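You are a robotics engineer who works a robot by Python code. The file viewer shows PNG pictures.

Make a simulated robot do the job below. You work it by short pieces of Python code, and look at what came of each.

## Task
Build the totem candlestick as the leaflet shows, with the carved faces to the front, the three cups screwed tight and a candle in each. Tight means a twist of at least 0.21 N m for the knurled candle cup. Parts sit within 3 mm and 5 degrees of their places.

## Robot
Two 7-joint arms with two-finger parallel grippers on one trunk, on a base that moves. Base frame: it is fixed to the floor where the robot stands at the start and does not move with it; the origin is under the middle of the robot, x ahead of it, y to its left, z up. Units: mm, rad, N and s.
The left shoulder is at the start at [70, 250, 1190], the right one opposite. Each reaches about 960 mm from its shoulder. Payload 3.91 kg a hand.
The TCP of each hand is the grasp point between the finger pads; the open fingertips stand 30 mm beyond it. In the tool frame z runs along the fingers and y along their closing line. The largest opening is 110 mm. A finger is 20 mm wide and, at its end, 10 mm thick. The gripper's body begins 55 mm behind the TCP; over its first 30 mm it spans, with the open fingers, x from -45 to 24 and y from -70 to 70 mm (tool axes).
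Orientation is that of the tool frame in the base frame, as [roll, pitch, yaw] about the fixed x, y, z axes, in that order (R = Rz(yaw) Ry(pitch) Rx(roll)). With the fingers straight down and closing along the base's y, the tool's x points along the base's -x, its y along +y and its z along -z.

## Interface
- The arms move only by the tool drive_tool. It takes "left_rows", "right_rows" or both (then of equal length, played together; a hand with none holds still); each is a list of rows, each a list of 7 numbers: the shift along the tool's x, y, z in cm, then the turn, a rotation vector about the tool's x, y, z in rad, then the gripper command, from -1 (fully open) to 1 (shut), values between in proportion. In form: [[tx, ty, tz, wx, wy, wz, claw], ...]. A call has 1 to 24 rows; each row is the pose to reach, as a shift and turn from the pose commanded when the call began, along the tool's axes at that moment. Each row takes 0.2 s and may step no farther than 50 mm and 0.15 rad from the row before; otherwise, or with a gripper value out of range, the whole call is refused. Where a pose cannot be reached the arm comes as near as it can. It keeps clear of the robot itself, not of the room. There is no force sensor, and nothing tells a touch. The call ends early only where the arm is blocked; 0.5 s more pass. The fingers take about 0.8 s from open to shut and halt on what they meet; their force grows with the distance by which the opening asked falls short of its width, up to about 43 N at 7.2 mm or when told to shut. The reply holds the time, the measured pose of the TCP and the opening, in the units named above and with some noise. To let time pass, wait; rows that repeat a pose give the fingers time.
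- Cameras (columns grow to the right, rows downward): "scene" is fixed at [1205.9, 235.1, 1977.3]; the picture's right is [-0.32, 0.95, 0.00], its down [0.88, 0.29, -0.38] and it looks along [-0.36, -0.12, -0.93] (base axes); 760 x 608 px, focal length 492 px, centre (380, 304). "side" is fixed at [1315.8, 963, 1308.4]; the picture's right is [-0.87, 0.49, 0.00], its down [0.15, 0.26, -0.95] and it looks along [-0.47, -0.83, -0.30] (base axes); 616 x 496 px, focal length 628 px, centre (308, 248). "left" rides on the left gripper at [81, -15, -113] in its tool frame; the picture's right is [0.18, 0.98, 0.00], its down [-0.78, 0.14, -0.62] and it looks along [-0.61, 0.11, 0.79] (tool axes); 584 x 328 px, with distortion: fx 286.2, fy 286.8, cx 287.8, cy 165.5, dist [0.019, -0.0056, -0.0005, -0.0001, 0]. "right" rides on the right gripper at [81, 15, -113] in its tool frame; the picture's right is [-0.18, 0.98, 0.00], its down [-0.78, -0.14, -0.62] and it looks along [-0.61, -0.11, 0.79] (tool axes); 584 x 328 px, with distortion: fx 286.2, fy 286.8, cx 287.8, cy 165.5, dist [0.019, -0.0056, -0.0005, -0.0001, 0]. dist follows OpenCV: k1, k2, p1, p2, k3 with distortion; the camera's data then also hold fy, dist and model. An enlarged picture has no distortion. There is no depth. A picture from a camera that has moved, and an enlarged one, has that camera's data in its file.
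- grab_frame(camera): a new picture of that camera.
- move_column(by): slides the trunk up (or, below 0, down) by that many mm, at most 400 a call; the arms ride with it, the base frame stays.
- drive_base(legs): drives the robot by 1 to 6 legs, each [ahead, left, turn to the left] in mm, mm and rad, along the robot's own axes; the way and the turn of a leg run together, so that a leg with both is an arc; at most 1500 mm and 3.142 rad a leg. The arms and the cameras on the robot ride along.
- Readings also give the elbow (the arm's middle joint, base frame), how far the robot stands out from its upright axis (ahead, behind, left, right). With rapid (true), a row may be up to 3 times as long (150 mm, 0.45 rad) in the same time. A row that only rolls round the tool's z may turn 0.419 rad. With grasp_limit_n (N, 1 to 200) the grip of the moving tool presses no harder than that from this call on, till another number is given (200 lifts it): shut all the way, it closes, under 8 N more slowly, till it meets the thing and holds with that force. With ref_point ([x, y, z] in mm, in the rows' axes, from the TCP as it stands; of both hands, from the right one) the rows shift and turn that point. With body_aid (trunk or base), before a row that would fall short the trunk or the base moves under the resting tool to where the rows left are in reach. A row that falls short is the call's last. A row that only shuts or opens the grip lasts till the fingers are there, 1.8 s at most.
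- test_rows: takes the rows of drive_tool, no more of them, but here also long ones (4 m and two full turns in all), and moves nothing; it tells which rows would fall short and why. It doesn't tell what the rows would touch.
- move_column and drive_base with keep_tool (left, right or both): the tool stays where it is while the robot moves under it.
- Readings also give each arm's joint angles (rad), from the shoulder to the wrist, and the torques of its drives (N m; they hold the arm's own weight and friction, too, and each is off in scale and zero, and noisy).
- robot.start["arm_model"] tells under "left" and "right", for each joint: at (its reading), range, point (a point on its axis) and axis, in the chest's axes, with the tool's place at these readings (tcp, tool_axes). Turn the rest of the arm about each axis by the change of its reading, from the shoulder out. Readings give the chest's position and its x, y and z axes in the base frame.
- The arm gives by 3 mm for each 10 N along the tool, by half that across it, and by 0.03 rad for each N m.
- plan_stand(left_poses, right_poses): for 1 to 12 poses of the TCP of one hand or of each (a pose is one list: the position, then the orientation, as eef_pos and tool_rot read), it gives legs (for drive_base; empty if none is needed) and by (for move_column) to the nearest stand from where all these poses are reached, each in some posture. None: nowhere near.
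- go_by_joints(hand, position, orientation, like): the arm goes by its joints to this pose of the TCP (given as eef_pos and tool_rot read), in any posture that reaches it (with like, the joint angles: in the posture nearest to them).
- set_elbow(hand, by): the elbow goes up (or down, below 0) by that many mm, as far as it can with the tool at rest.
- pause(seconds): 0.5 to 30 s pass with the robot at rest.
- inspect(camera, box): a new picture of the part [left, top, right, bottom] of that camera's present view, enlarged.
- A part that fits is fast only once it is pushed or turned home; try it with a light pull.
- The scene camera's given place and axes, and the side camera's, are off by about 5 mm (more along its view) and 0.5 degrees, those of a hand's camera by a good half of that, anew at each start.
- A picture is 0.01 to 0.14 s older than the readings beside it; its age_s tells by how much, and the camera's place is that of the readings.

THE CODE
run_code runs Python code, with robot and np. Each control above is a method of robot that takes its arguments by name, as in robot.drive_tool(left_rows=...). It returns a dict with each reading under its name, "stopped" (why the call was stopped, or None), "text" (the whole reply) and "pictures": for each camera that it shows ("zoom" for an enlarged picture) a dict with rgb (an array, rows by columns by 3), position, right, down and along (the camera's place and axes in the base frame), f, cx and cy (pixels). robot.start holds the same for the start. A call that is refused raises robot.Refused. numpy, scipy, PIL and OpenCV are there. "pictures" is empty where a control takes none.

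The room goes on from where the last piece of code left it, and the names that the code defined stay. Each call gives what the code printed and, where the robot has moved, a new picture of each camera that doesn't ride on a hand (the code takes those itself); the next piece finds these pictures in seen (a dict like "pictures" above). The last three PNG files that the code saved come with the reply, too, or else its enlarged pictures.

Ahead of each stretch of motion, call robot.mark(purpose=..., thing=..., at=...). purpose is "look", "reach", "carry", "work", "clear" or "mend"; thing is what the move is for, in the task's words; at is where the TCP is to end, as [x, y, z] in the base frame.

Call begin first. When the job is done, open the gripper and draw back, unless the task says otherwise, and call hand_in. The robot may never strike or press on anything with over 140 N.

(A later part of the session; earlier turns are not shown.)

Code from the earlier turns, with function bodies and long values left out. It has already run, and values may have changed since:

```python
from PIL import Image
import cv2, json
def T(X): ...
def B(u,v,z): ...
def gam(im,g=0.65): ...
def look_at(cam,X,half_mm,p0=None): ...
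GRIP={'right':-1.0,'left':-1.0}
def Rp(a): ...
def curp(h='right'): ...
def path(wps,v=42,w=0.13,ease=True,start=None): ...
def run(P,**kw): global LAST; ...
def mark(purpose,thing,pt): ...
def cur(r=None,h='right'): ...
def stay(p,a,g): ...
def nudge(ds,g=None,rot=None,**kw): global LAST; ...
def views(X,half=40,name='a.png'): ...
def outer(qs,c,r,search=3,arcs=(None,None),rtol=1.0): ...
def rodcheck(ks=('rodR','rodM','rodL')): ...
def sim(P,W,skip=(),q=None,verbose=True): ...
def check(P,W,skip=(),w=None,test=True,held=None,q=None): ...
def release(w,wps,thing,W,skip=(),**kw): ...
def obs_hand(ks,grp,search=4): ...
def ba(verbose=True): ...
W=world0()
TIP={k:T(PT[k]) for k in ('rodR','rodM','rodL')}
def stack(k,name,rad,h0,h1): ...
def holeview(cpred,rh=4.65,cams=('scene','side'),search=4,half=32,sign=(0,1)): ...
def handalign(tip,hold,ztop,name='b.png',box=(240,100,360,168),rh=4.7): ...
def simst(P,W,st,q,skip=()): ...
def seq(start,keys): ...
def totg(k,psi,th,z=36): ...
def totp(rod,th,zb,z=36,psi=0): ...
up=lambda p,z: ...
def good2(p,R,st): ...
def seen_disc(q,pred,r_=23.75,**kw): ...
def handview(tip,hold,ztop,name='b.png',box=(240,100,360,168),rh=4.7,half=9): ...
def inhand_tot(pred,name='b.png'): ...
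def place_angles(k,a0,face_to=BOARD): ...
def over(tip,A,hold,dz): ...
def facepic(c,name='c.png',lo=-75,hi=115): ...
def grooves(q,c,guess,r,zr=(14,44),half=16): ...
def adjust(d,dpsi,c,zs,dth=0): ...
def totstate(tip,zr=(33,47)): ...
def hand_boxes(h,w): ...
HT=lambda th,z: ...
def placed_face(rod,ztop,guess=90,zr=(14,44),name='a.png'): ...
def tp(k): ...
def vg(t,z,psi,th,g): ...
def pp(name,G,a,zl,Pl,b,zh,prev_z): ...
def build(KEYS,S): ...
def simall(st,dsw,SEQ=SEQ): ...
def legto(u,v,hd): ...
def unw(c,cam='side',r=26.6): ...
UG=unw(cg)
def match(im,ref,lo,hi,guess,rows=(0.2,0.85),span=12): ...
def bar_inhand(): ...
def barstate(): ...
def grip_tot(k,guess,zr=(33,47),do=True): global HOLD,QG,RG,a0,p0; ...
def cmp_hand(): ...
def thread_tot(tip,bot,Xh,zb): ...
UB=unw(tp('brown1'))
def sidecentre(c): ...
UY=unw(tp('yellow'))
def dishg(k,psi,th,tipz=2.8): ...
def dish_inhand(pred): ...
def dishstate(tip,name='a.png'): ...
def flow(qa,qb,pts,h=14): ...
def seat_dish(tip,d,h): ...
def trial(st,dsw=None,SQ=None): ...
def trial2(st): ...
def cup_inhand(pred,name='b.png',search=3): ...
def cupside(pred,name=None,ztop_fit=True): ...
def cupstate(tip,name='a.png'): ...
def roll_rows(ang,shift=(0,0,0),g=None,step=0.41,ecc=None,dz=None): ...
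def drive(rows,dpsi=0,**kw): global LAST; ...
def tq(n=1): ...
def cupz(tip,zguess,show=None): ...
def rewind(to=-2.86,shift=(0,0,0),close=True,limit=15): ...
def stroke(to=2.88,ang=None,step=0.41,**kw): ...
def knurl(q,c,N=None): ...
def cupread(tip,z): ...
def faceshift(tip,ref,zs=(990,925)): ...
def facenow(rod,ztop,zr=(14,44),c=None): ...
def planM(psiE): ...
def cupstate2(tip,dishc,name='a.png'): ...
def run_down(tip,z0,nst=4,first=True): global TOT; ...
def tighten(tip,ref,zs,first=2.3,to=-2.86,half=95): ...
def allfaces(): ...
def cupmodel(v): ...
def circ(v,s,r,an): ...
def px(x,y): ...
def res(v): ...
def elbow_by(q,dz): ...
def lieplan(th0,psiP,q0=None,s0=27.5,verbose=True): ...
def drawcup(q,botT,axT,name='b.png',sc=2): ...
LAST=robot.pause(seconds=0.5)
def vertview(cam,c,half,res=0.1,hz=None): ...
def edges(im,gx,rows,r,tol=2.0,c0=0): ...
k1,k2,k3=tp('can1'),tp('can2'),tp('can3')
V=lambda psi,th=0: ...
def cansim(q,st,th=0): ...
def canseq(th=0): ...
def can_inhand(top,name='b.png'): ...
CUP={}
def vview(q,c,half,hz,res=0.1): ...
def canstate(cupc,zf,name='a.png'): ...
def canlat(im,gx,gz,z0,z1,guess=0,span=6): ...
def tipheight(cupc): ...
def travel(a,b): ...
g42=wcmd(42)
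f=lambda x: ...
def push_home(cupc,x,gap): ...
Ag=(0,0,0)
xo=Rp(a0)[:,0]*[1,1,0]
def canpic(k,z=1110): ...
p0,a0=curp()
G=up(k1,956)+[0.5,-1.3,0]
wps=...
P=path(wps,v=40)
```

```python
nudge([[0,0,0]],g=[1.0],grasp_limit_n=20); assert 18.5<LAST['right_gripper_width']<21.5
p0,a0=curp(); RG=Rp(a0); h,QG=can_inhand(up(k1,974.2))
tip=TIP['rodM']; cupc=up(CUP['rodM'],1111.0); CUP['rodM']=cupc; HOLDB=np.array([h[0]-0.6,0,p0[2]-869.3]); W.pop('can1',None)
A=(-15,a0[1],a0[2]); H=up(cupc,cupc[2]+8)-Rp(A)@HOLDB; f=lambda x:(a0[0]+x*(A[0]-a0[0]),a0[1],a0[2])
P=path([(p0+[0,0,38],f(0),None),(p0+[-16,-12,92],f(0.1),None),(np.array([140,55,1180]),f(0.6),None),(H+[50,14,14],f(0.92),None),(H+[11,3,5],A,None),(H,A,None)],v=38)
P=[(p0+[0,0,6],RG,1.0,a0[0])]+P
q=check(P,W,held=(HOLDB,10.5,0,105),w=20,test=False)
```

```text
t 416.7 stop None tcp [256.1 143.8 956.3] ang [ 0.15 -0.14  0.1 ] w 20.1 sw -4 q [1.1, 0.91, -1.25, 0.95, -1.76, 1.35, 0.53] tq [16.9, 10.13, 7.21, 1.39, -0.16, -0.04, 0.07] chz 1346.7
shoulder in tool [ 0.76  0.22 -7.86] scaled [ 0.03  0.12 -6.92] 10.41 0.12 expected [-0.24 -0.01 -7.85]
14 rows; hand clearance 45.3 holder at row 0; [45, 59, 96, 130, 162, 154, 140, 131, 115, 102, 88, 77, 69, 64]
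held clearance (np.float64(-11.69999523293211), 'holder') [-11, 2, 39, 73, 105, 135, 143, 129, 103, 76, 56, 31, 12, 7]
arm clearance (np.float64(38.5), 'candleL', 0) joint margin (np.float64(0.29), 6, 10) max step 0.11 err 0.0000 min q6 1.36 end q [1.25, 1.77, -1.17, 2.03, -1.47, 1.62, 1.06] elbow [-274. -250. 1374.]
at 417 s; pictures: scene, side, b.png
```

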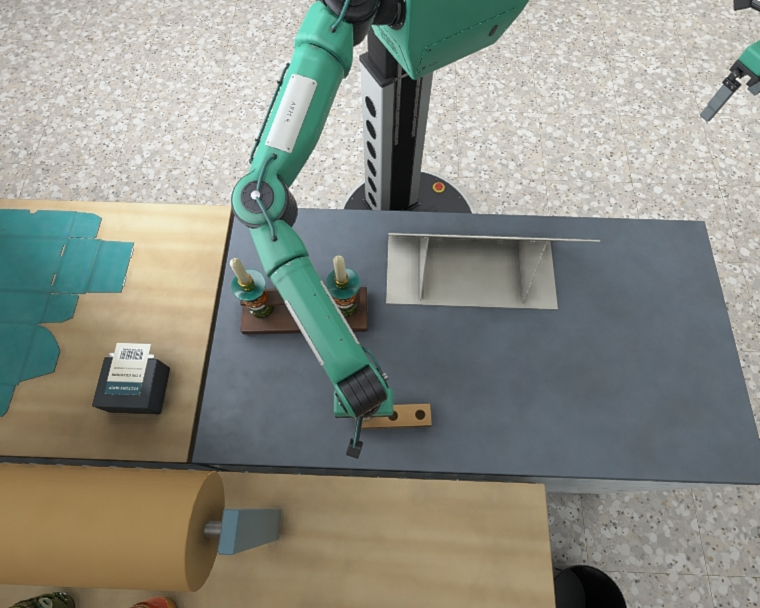

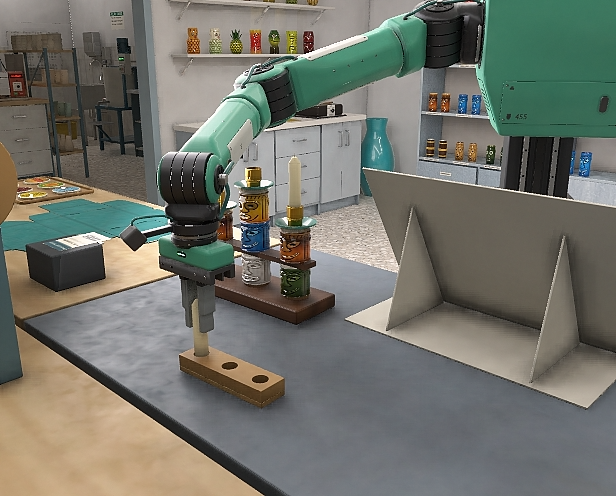

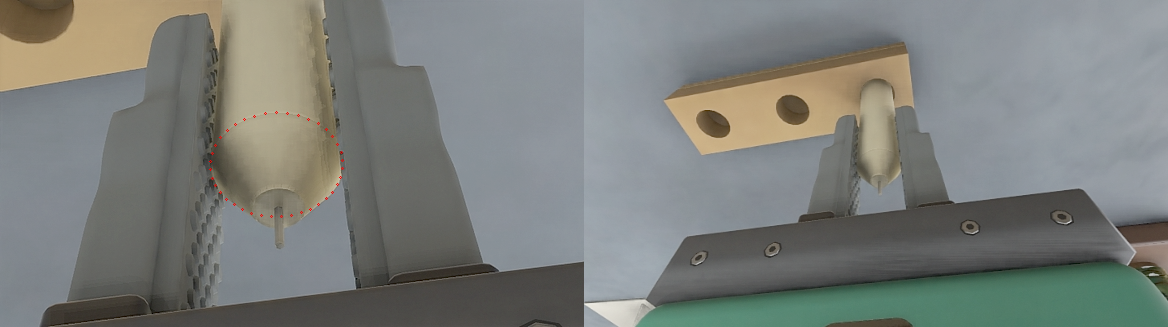

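```python
mark('carry','candle',H-np.array([0,0,28]))
run(P)
print(LAST['right_gripper_width'])
assert LAST['right_gripper_width']>18.5
p1,R1=cur(); pr=p1+R1@HOLDB
print(p1,pr,cupc)
x,gap=canstate(cupc,pr[2])
print(x,gap)
```

```text
t 420.1 stop None tcp [-1.800e+00 -3.000e-01  1.206e+03] ang [-14.74  -0.39  -0.22] w 20.1 sw -1 q [1.29, 1.78, -1.19, 2.04, -1.47, 1.65, 1.05] tq [4.64, 8.49, 9.22, -0.82, -0.01, -0.12, 0.03] chz 1345.9
20.1
[-1.76482730e+00 -3.28414575e-01  1.20604686e+03] [-2.26321483e+00 -5.43462852e-01  1.11900282e+03] [-1.87971712e+00 -2.06536618e-01  1.11100000e+03]
   side lateral 0.11 r 10.52 [-0.72  0.7 ]
   scene lateral 0.46 r 10.63 [-0.36  0.93]
   cup in hand camera [ 0.16 -0.45] 14.43
   right lateral 0.40 r 10.60 [0.37 0.93]
foot - cup [0.14 0.43] residuals [ 0.08 -0.11  0.05] gap 7.2
[0.14458568 0.42828133] 7.238245267817092
at 420 s; pictures: scene, side, a.png
```

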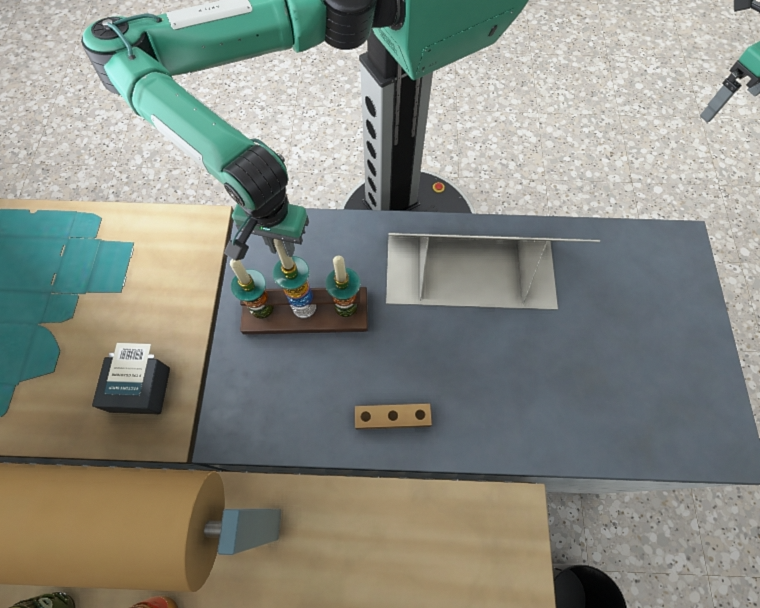

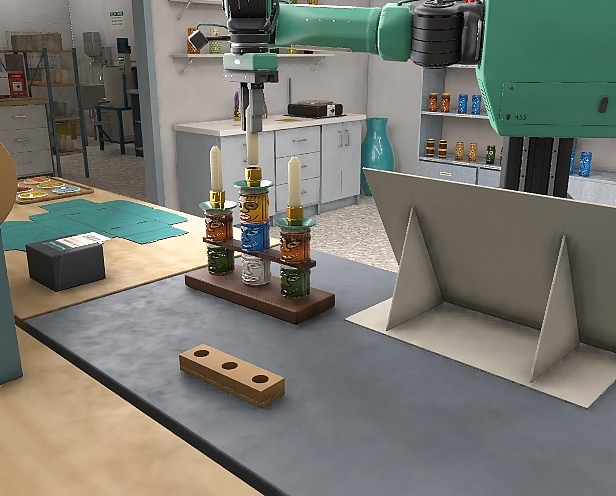

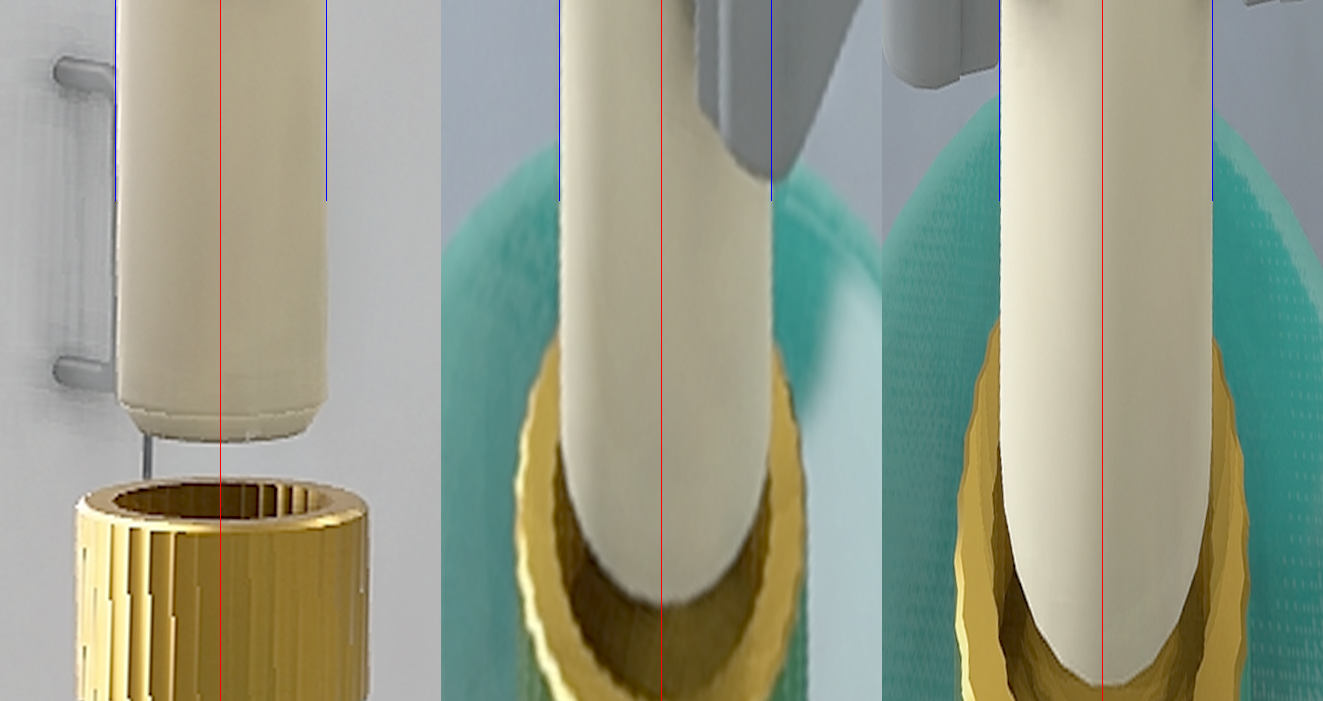

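```python
mark('work','candle',cur()[0]-np.array([x[0],x[1],29]))
push_home(cupc,x,gap)
canpic('rodM',1165)
```

```text
t 421.8 stop None tcp [-2.1000e+00 -7.0000e-01  1.1783e+03] ang [-14.78  -0.17  -0.07] w 20.1 sw 3 q [1.25, 1.78, -1.23, 2.04, -1.5, 1.56, 1.05] tq [2.81, 8.72, 7.01, -0.53, -0.26, -0.12, 0.11] chz 1343.8
depth 20.5 slip [(np.float64(0.0), np.float64(0.75), 0.89), (np.float64(-0.25), np.float64(0.0), 0.96)]
at 422 s; pictures: scene, side, b.png, a.png
```

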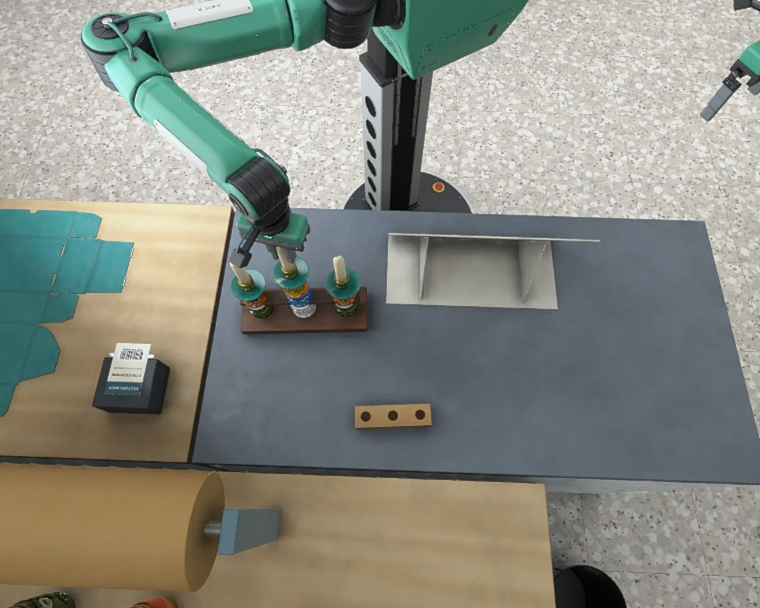

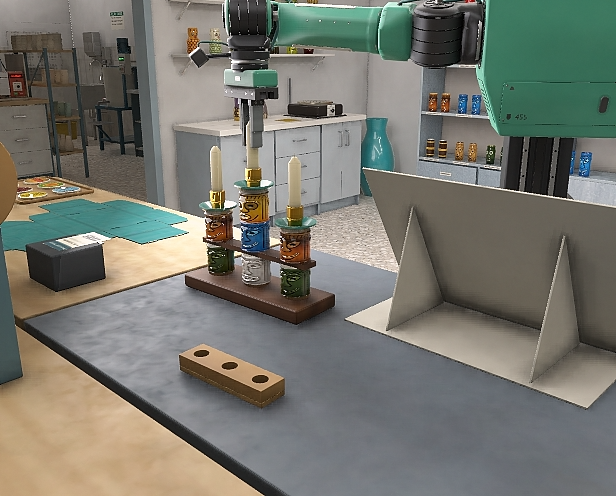

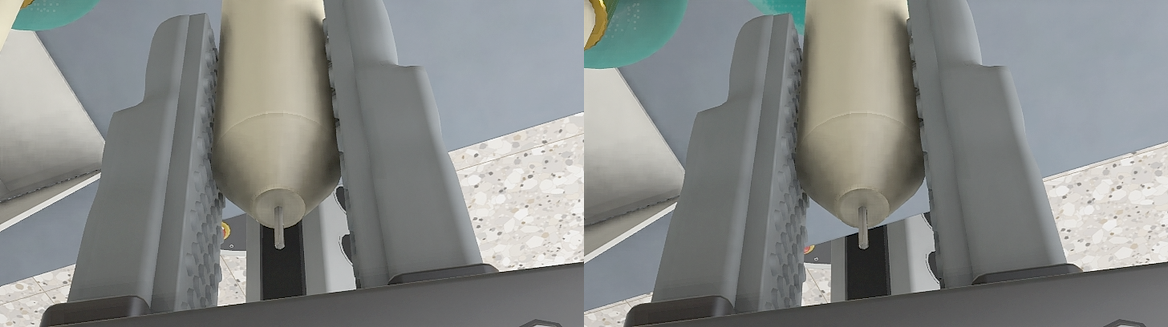

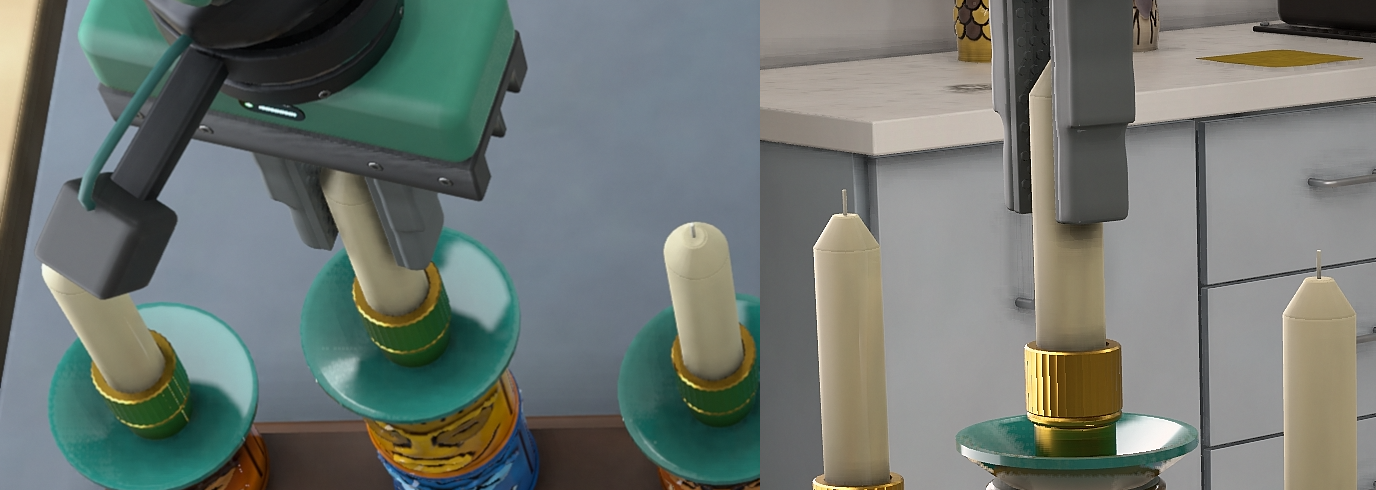

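```python
import inspect as _i
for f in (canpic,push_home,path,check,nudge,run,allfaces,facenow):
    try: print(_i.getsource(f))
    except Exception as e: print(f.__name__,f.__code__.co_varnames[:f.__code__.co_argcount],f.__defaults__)
from PIL import Image
r=canpic('rodM',1165)
print(type(r), getattr(r,'shape',None))
print(W)
print(curp(),GRIP)
```

```text
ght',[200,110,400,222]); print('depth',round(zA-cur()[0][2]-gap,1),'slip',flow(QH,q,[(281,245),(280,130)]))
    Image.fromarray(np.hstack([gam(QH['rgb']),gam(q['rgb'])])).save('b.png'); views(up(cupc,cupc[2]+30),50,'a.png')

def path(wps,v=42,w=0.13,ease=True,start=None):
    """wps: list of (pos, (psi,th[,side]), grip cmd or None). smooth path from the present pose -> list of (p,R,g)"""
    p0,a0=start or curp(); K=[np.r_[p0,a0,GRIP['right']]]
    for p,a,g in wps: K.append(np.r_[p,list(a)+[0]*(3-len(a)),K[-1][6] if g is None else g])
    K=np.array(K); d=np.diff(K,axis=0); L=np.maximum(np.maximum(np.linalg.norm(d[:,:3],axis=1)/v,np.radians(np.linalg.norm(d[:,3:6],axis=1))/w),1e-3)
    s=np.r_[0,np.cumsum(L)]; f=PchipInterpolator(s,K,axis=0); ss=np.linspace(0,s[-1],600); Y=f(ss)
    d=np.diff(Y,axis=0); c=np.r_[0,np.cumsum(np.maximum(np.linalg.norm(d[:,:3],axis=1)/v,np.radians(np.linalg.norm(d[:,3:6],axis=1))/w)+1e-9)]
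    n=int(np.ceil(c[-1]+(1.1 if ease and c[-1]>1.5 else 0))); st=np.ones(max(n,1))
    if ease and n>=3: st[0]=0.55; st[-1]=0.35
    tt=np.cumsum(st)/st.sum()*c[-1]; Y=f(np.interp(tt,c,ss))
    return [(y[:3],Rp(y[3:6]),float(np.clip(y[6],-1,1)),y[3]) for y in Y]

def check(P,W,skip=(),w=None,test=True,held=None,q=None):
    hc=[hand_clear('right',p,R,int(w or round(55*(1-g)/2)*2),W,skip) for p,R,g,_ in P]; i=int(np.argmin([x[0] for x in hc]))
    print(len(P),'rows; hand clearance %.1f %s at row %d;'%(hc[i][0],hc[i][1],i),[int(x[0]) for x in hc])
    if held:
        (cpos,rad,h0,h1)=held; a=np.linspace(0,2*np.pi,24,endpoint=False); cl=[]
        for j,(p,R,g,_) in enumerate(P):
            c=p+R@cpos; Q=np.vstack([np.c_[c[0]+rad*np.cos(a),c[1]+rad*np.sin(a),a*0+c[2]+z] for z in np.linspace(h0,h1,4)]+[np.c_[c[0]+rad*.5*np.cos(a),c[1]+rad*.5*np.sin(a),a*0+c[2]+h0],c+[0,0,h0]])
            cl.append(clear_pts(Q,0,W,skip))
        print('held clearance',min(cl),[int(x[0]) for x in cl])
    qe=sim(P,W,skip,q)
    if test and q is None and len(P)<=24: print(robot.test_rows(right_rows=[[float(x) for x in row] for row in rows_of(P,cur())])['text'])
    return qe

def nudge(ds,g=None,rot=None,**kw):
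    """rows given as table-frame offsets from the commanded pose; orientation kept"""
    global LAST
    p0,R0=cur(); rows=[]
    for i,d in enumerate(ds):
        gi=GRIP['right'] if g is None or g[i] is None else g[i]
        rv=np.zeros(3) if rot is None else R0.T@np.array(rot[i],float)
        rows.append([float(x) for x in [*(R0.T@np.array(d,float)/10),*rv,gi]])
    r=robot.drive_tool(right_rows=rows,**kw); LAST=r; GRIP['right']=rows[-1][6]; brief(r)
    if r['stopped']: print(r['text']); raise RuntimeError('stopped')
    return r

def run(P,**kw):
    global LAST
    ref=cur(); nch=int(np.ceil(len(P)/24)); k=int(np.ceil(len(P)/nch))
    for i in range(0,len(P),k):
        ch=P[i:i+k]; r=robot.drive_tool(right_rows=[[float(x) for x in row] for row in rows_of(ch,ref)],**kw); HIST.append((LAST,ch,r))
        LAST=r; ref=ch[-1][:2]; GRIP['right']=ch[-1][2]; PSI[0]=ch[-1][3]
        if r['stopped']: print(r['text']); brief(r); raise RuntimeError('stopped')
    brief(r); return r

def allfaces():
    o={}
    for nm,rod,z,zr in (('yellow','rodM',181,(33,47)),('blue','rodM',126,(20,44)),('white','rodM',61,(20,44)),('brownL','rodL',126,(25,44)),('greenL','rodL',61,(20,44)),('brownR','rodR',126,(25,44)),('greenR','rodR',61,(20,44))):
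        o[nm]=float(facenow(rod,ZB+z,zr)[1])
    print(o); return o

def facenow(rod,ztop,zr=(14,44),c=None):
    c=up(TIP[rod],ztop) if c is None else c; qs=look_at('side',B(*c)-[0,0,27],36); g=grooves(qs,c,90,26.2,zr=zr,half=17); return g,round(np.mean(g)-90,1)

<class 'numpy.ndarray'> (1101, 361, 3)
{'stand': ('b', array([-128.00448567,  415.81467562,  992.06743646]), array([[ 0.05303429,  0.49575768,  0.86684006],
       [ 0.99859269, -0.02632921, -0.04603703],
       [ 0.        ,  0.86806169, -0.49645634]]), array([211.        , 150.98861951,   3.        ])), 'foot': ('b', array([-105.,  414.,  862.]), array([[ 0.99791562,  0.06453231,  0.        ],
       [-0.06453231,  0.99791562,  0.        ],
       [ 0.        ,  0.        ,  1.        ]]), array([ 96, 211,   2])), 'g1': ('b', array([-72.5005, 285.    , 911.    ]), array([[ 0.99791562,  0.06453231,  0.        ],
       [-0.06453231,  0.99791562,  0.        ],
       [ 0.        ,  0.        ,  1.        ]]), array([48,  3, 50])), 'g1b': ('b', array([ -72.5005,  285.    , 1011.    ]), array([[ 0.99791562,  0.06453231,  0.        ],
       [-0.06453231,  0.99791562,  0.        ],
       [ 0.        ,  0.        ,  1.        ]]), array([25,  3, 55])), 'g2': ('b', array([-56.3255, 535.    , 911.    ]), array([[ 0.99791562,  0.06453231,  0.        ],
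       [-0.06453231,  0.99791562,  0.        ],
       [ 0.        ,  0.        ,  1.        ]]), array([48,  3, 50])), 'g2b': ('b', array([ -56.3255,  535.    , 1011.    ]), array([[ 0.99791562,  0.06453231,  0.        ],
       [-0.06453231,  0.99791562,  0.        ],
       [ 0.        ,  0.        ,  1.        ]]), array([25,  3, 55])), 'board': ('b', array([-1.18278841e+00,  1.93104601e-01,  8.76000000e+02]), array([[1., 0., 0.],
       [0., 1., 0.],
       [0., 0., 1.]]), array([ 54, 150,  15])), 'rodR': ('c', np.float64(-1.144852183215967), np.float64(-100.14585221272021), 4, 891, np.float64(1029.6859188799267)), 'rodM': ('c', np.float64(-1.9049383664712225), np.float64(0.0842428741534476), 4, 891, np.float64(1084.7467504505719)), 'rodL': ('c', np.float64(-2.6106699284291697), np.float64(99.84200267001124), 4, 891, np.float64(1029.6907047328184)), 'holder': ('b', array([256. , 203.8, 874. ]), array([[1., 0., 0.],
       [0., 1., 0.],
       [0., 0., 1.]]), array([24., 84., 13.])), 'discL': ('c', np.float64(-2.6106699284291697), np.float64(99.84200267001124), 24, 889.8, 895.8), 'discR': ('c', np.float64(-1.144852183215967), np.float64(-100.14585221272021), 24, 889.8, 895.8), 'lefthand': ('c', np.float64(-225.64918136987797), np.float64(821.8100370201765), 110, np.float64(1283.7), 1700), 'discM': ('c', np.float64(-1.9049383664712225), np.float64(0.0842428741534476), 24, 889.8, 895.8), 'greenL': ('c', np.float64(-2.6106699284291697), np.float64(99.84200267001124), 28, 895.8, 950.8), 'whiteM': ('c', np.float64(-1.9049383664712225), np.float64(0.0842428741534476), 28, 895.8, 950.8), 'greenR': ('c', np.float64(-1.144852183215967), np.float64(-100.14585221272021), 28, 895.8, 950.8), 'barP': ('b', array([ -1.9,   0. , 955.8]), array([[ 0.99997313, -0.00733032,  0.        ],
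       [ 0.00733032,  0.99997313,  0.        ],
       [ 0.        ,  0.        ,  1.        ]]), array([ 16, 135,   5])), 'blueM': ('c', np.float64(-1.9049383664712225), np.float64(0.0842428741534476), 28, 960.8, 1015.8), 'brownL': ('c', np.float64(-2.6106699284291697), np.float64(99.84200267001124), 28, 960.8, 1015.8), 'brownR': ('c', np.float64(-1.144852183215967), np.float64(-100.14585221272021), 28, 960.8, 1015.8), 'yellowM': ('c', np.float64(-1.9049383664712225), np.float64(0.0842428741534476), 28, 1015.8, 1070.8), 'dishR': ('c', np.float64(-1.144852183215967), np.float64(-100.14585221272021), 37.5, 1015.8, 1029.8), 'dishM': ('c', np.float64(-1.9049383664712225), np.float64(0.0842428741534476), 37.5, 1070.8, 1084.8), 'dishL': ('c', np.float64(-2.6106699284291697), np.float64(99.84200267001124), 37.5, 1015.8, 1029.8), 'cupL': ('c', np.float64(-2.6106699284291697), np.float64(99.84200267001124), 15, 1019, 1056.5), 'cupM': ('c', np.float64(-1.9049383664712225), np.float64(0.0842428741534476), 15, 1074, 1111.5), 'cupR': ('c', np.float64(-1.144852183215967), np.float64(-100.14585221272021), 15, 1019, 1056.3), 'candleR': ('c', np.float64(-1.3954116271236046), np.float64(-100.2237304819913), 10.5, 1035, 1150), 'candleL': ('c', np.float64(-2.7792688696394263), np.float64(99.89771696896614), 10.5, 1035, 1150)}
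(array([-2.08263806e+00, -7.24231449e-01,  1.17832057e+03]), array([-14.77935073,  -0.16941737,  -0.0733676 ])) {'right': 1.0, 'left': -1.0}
at 422 s; pictures: 1485_zoom.png
```

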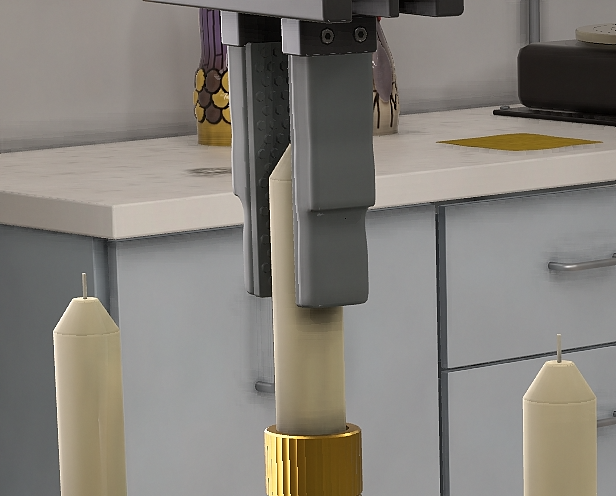

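```python
ims=[canpic('rodR',1110),canpic('rodM',1165),canpic('rodL',1110)]
Image.fromarray(np.hstack(ims).astype(np.uint8)).save('a.png')
```

```text
at 422 s; pictures: a.png
```

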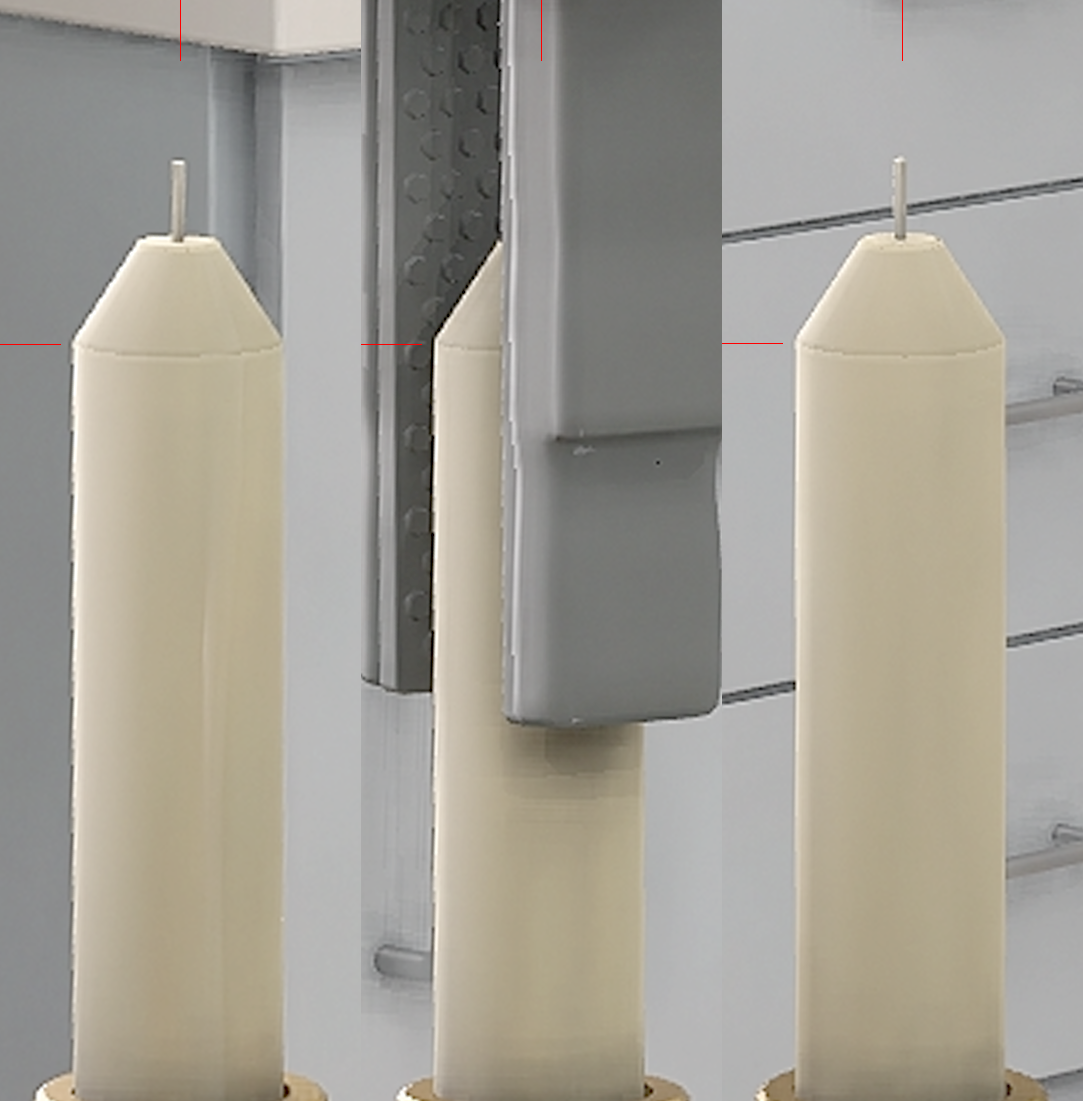

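```python
allfaces()
W['candleM']=('c',cupc[0],cupc[1],10.5,1090,1205)
p0,a0=curp(); print(p0,a0,cur()[1], g42, LAST['right_eef_pos'] if 'right_eef_pos' in LAST else list(LAST))
g0=GRIP['right']; GRIP['right']=g42
st=(p0+[0,0,2],a0)
for end in ([-150,-120,1310],[-120,-160,1310],[-170,-60,1310]):
    PP=path([(p0+[0,0,35],a0,g42),(p0+[-6,-4,85],a0,0.0),(np.array(end,float),a0,-1.0)],start=st)
    check(PP,W)
GRIP['right']=g0
```

```text
{'yellow': -1.9, 'blue': 1.0, 'white': 3.1, 'brownL': -0.2, 'greenL': -0.5, 'brownR': 2.2, 'greenR': 3.6}
[-2.08263806e+00 -7.24231449e-01  1.17832057e+03] [-14.77935073  -0.16941737  -0.0733676 ] [[ 9.66911161e-01 -2.55093430e-01 -3.18571037e-03]
 [-2.55096185e-01 -9.66915561e-01 -4.83847702e-04]
 [-2.95688656e-03  1.28050031e-03 -9.99994809e-01]] 0.23636363636363633 [847.1, -77.6, 1178.4]
8 rows; hand clearance 10.2 candleM at row 0; [10, 13, 42, 60, 79, 105, 134, 145]
arm clearance (np.float64(140.0), 'candleM', 0) joint margin (np.float64(0.1), 6, 7) max step 0.11 err 0.0000 min q6 1.63 end q [1.48, 2.23, -1.06, 2.17, -1.26, 1.91, 0.78] elbow [-460. -277. 1373.]
every row is in reach
8 rows; hand clearance 10.2 candleM at row 0; [10, 14, 44, 60, 78, 103, 133, 145]
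arm clearance (np.float64(140.6), 'candleM', 0) joint margin (np.float64(0.11), 6, 6) max step 0.12 err 0.0000 min q6 1.63 end q [1.46, 2.2, -1.09, 2.03, -1.33, 1.9, 0.66] elbow [-449. -278. 1378.]
every row is in reach
8 rows; hand clearance 10.2 candleM at row 0; [10, 11, 41, 61, 84, 110, 139, 150]
arm clearance (np.float64(139.2), 'candleM', 0) joint margin (np.float64(0.1), 6, 6) max step 0.11 err 0.0000 min q6 1.63 end q [1.49, 2.18, -1.0, 2.31, -1.18, 1.91, 0.99] elbow [-439. -279. 1371.]
every row is in reach
at 422 s; pictures: scene, side, 1493_zoom.png, 1494_zoom.png, 1495_zoom.png
```

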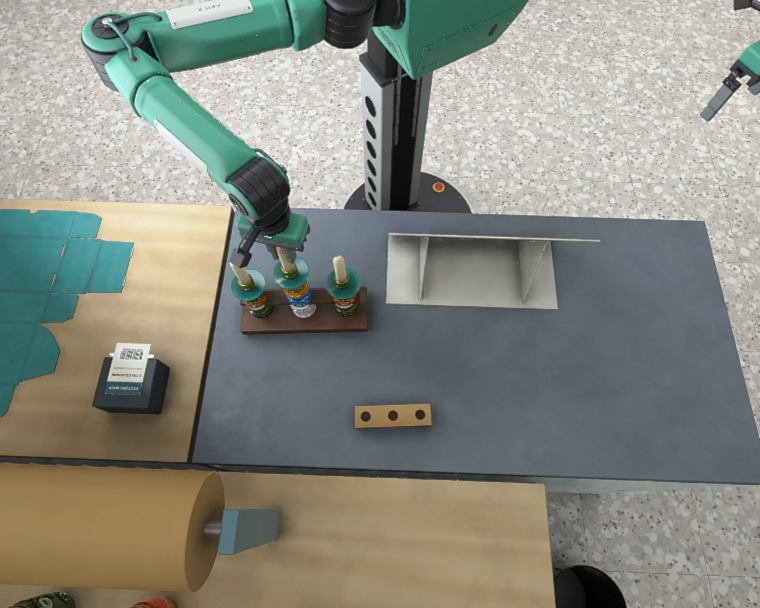

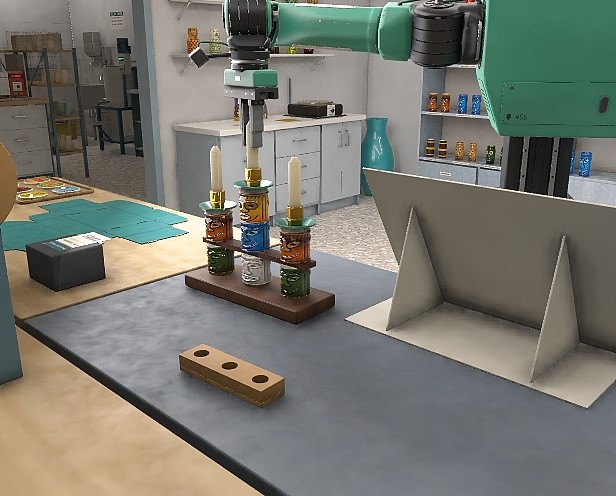

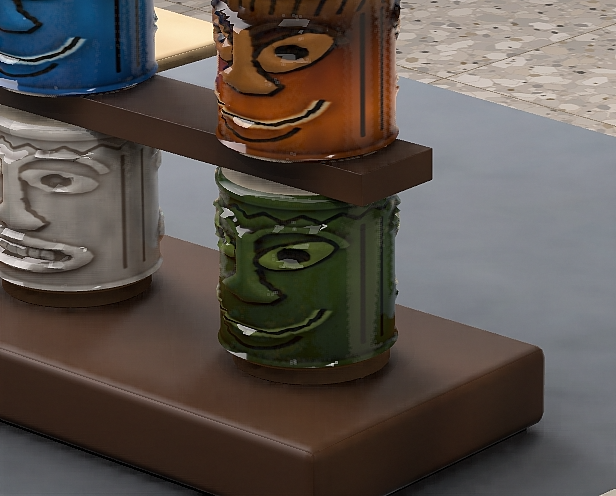

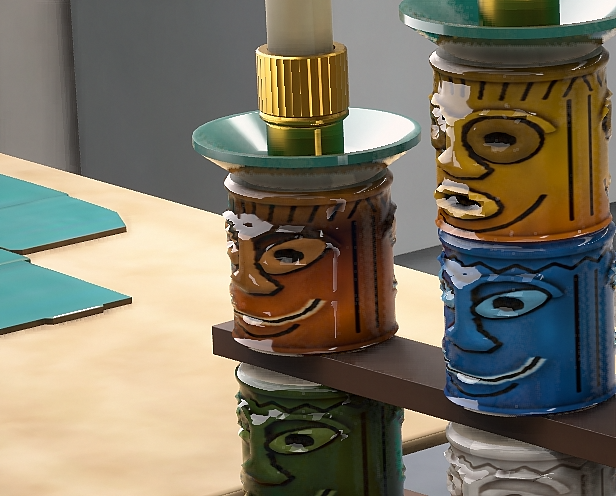

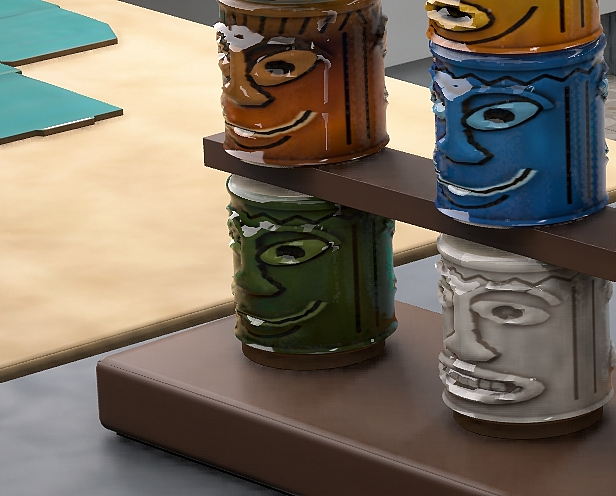

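```python
end=np.array([-150,-120,1300.])
mark('clear','candle',end)
nudge([[0,0,2.0],[0,0,2.0]],g=[1.0,g42],grasp_limit_n=200)
print(LAST['right_gripper_width'])
assert LAST['right_gripper_width']>35
p0,a0=curp()
PP=path([(p0+[0,0,35],a0,g42),(p0+[-6,-4,83],a0,0.0),(end,a0,-1.0)])
check(PP,W)
run(PP)
ims=[canpic('rodR',1110),canpic('rodM',1165),canpic('rodL',1110)]
Image.fromarray(np.hstack(ims).astype(np.uint8)).save('a.png')
views(np.array([-2,0,1030.]),190,'b.png')
l=robot.grab_frame(camera='left')['pictures']['left']['rgb']; r_=robot.grab_frame(camera='right')['pictures']['right']['rgb']
Image.fromarray(np.hstack([l,r_])).save('c.png')
```

```text
t 422.5 stop None tcp [-7.000e-01 -7.000e-01  1.178e+03] ang [-14.77  -0.31  -0.1 ] w 41.9 sw 3 q [1.25, 1.78, -1.23, 2.04, -1.5, 1.56, 1.05] tq [4.2, 9.47, 8.75, -0.53, -0.24, -0.17, 0.07] chz 1343.9
41.9
8 rows; hand clearance 10.5 candleM at row 0; [10, 12, 38, 54, 72, 98, 128, 140]
arm clearance (np.float64(137.6), 'candleM', 0) joint margin (np.float64(0.13), 6, 7) max step 0.11 err 0.0000 min q6 1.63 end q [1.47, 2.24, -1.09, 2.18, -1.27, 1.87, 0.78] elbow [-464. -278. 1376.]
every row is in reach
t 425.2 stop None tcp [-152.1 -120.  1298.9] ang [-15.09   0.13  -0.19] w 109.9 sw -1 q [1.3, 2.33, -1.03, 2.19, -1.22, 1.73, 0.72] tq [-3.45, 7.46, 7.6, -3.46, -0.16, -0.13, 0.05] chz 1343.2
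at 425 s; pictures: scene, side, a.png, b.png, c.png
```

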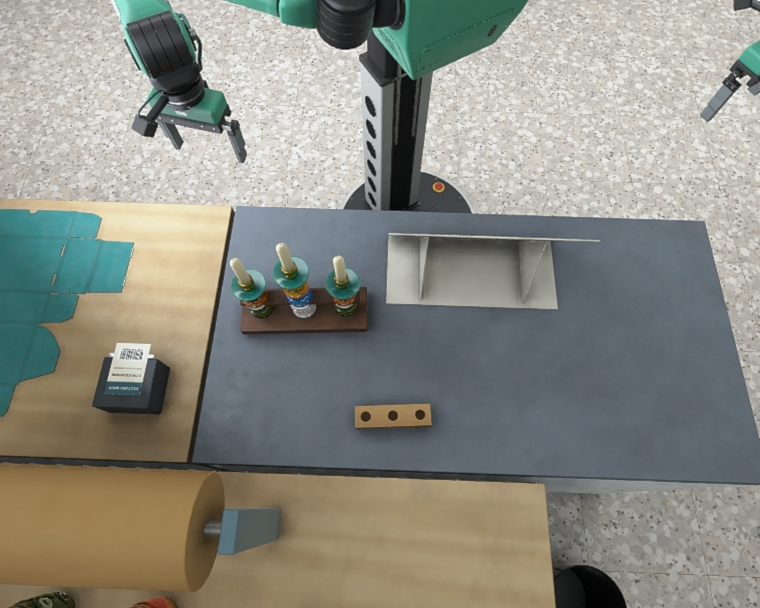

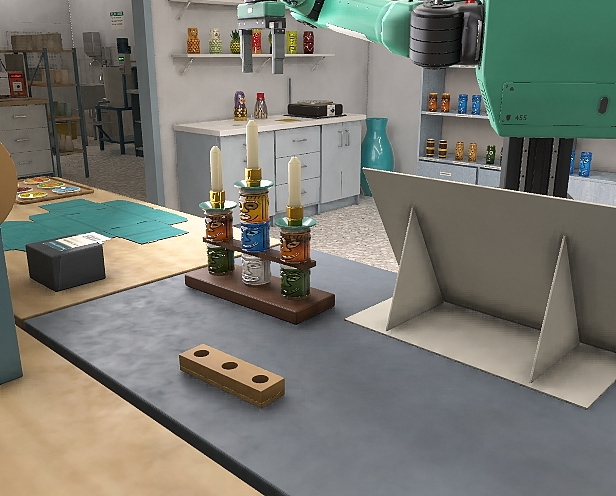

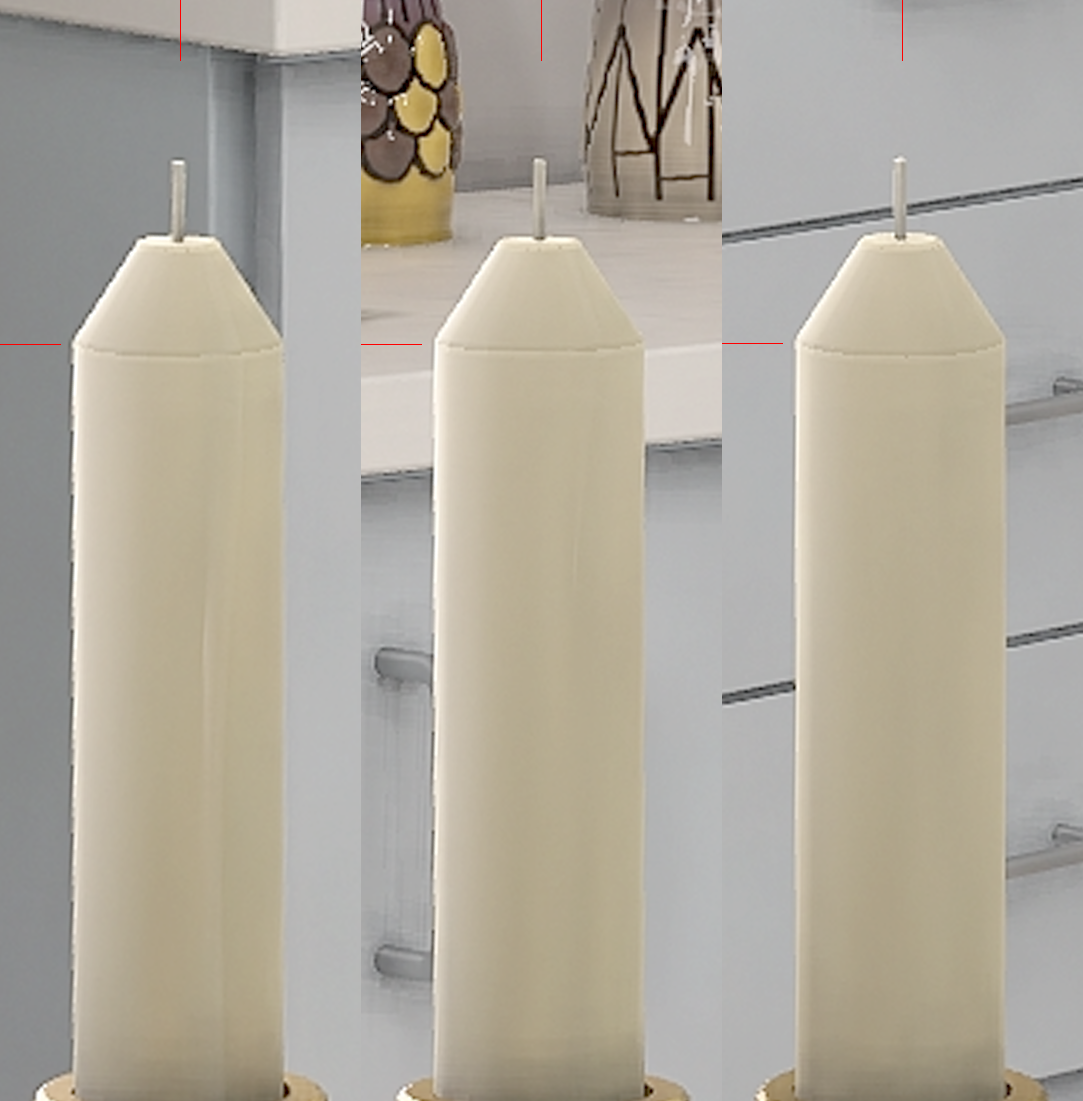

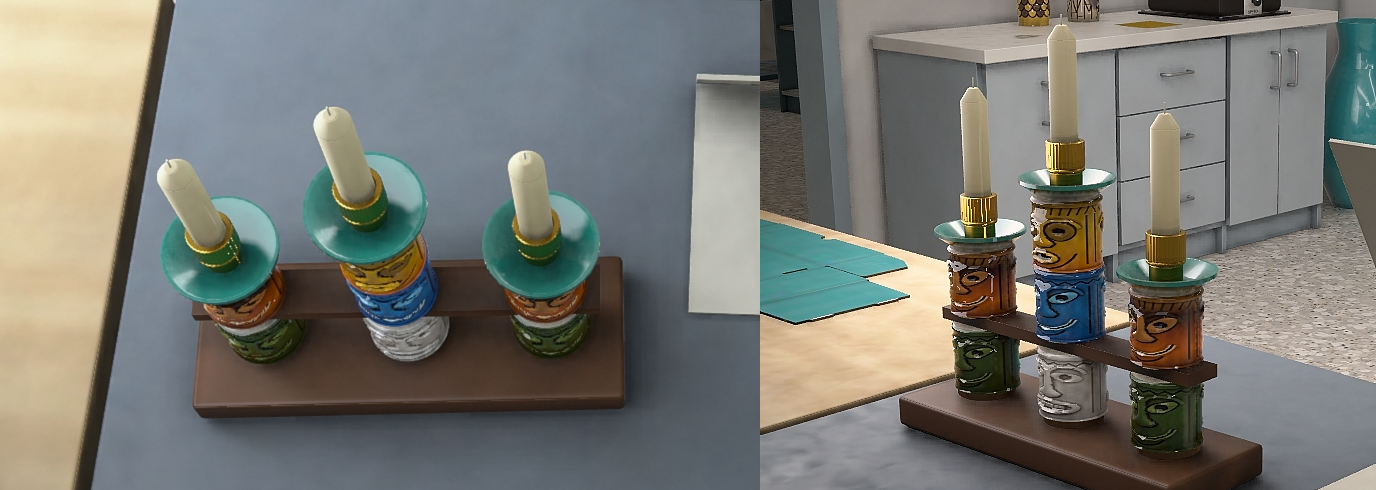

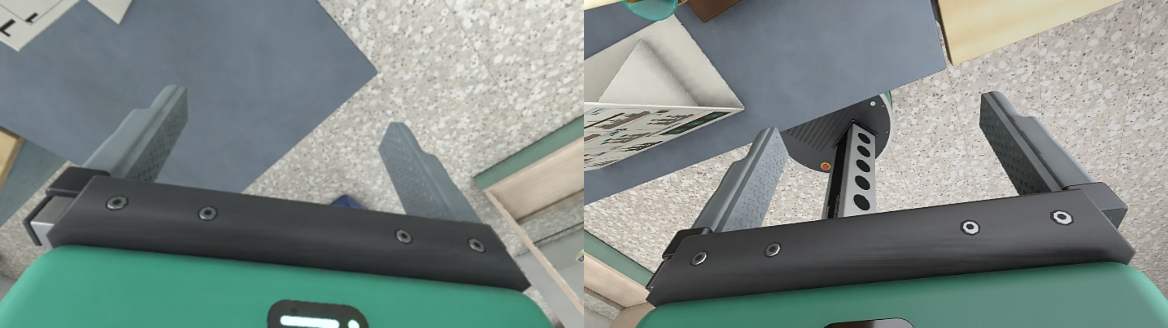

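```python
import os,glob
fs=[f for f in os.listdir('.') if f.endswith('.png') and not f[0].isdigit()]
print(fs[:80])
names=[]
for k,v in list(globals().items()):
    if isinstance(v,dict) and 'rgb' in v: names.append((k,v['rgb'].shape))
    elif isinstance(v,np.ndarray) and v.ndim==3 and v.shape[2]==3 and v.shape[0]>100: names.append((k,v.shape))
print(names)
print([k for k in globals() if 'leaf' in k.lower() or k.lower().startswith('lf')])
```

```text
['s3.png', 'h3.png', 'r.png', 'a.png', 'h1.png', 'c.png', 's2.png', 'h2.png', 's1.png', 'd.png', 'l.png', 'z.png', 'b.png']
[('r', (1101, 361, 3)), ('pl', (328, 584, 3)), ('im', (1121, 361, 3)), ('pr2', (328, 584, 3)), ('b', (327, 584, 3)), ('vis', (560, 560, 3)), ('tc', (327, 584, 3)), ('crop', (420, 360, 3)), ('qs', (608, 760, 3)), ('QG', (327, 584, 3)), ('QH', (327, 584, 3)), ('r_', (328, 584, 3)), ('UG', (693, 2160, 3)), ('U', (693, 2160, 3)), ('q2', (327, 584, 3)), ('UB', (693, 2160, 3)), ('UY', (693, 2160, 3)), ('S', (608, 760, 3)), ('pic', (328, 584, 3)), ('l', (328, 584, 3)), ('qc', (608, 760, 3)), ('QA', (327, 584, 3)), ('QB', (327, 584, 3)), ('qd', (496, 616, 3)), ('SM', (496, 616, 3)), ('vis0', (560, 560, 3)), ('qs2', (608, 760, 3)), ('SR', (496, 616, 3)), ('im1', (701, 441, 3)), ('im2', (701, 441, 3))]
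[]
at 425 s; pictures: none, as the robot has not moved
```

```python
al=sorted([f for f in os.listdir('.') if f.endswith('.png')],key=lambda f:os.path.getmtime(f))
print(len(al),al[:70])
th=[]
for f in al[:48]:
    im_=Image.open(f).convert('RGB'); im_.thumbnail((240,170)); c_=Image.new('RGB',(240,170)); c_.paste(im_,(0,0)); a_=np.array(c_); cv2.putText(a_,f,(2,14),0,0.45,(255,0,0),1); th.append(a_)
while len(th)%6: th.append(np.zeros_like(th[0]))
Image.fromarray(np.vstack([np.hstack(th[i:i+6]) for i in range(0,len(th),6)])).save('a.png')
```

```text
13 ['l.png', 'r.png', 'z.png', 's1.png', 's2.png', 's3.png', 'h1.png', 'h2.png', 'h3.png', 'd.png', 'a.png', 'b.png', 'c.png']
at 425 s; pictures: a.png
```

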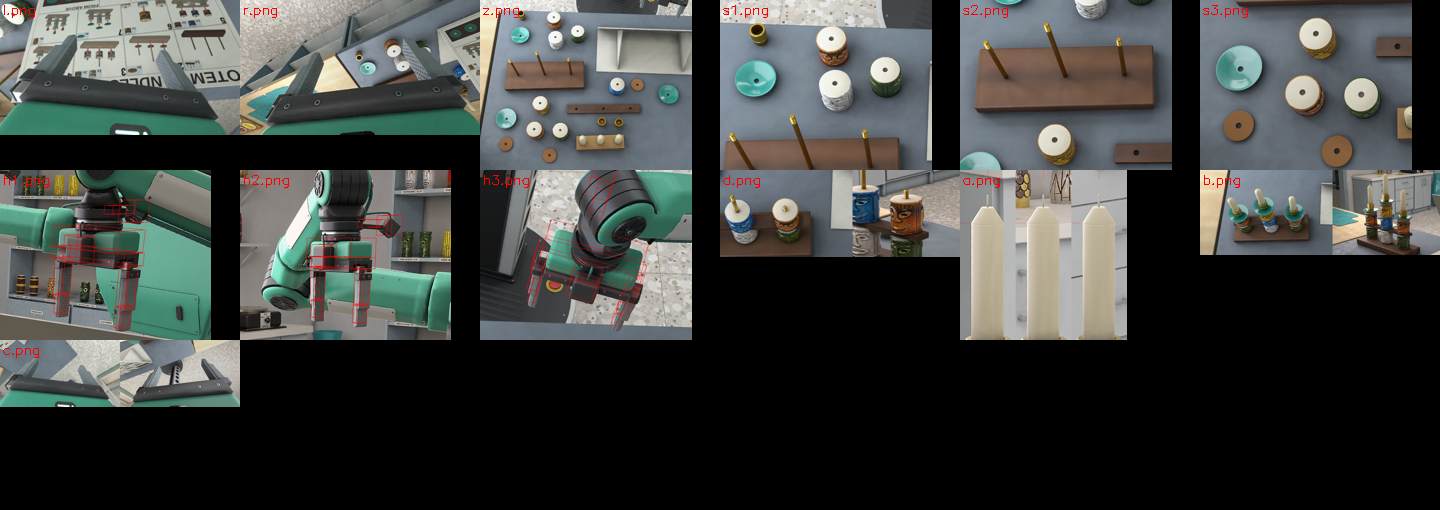

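```python
L=Image.open('l.png').convert('RGB'); print(L.size)
L.rotate(180).resize((1460,820),Image.LANCZOS).save('a.png')
Image.fromarray(np.vstack([UG,UB,UY]).astype(np.uint8)).resize((1296,1248)).save('b.png')
print(allfaces())
q=robot.inspect(camera='right',box=[0,40,200,200])['pictures']['zoom']['rgb']; Image.fromarray(q).rotate(180).resize((q.shape[1]*2,q.shape[0]*2),Image.LANCZOS).save('c.png')
```

```text
(584, 328)
{'yellow': -1.9, 'blue': 1.0, 'white': 3.1, 'brownL': -0.2, 'greenL': -0.5, 'brownR': 2.1, 'greenR': 3.6}
{'yellow': -1.9, 'blue': 1.0, 'white': 3.1, 'brownL': -0.2, 'greenL': -0.5, 'brownR': 2.1, 'greenR': 3.6}
at 425 s; pictures: a.png, b.png, c.png
```

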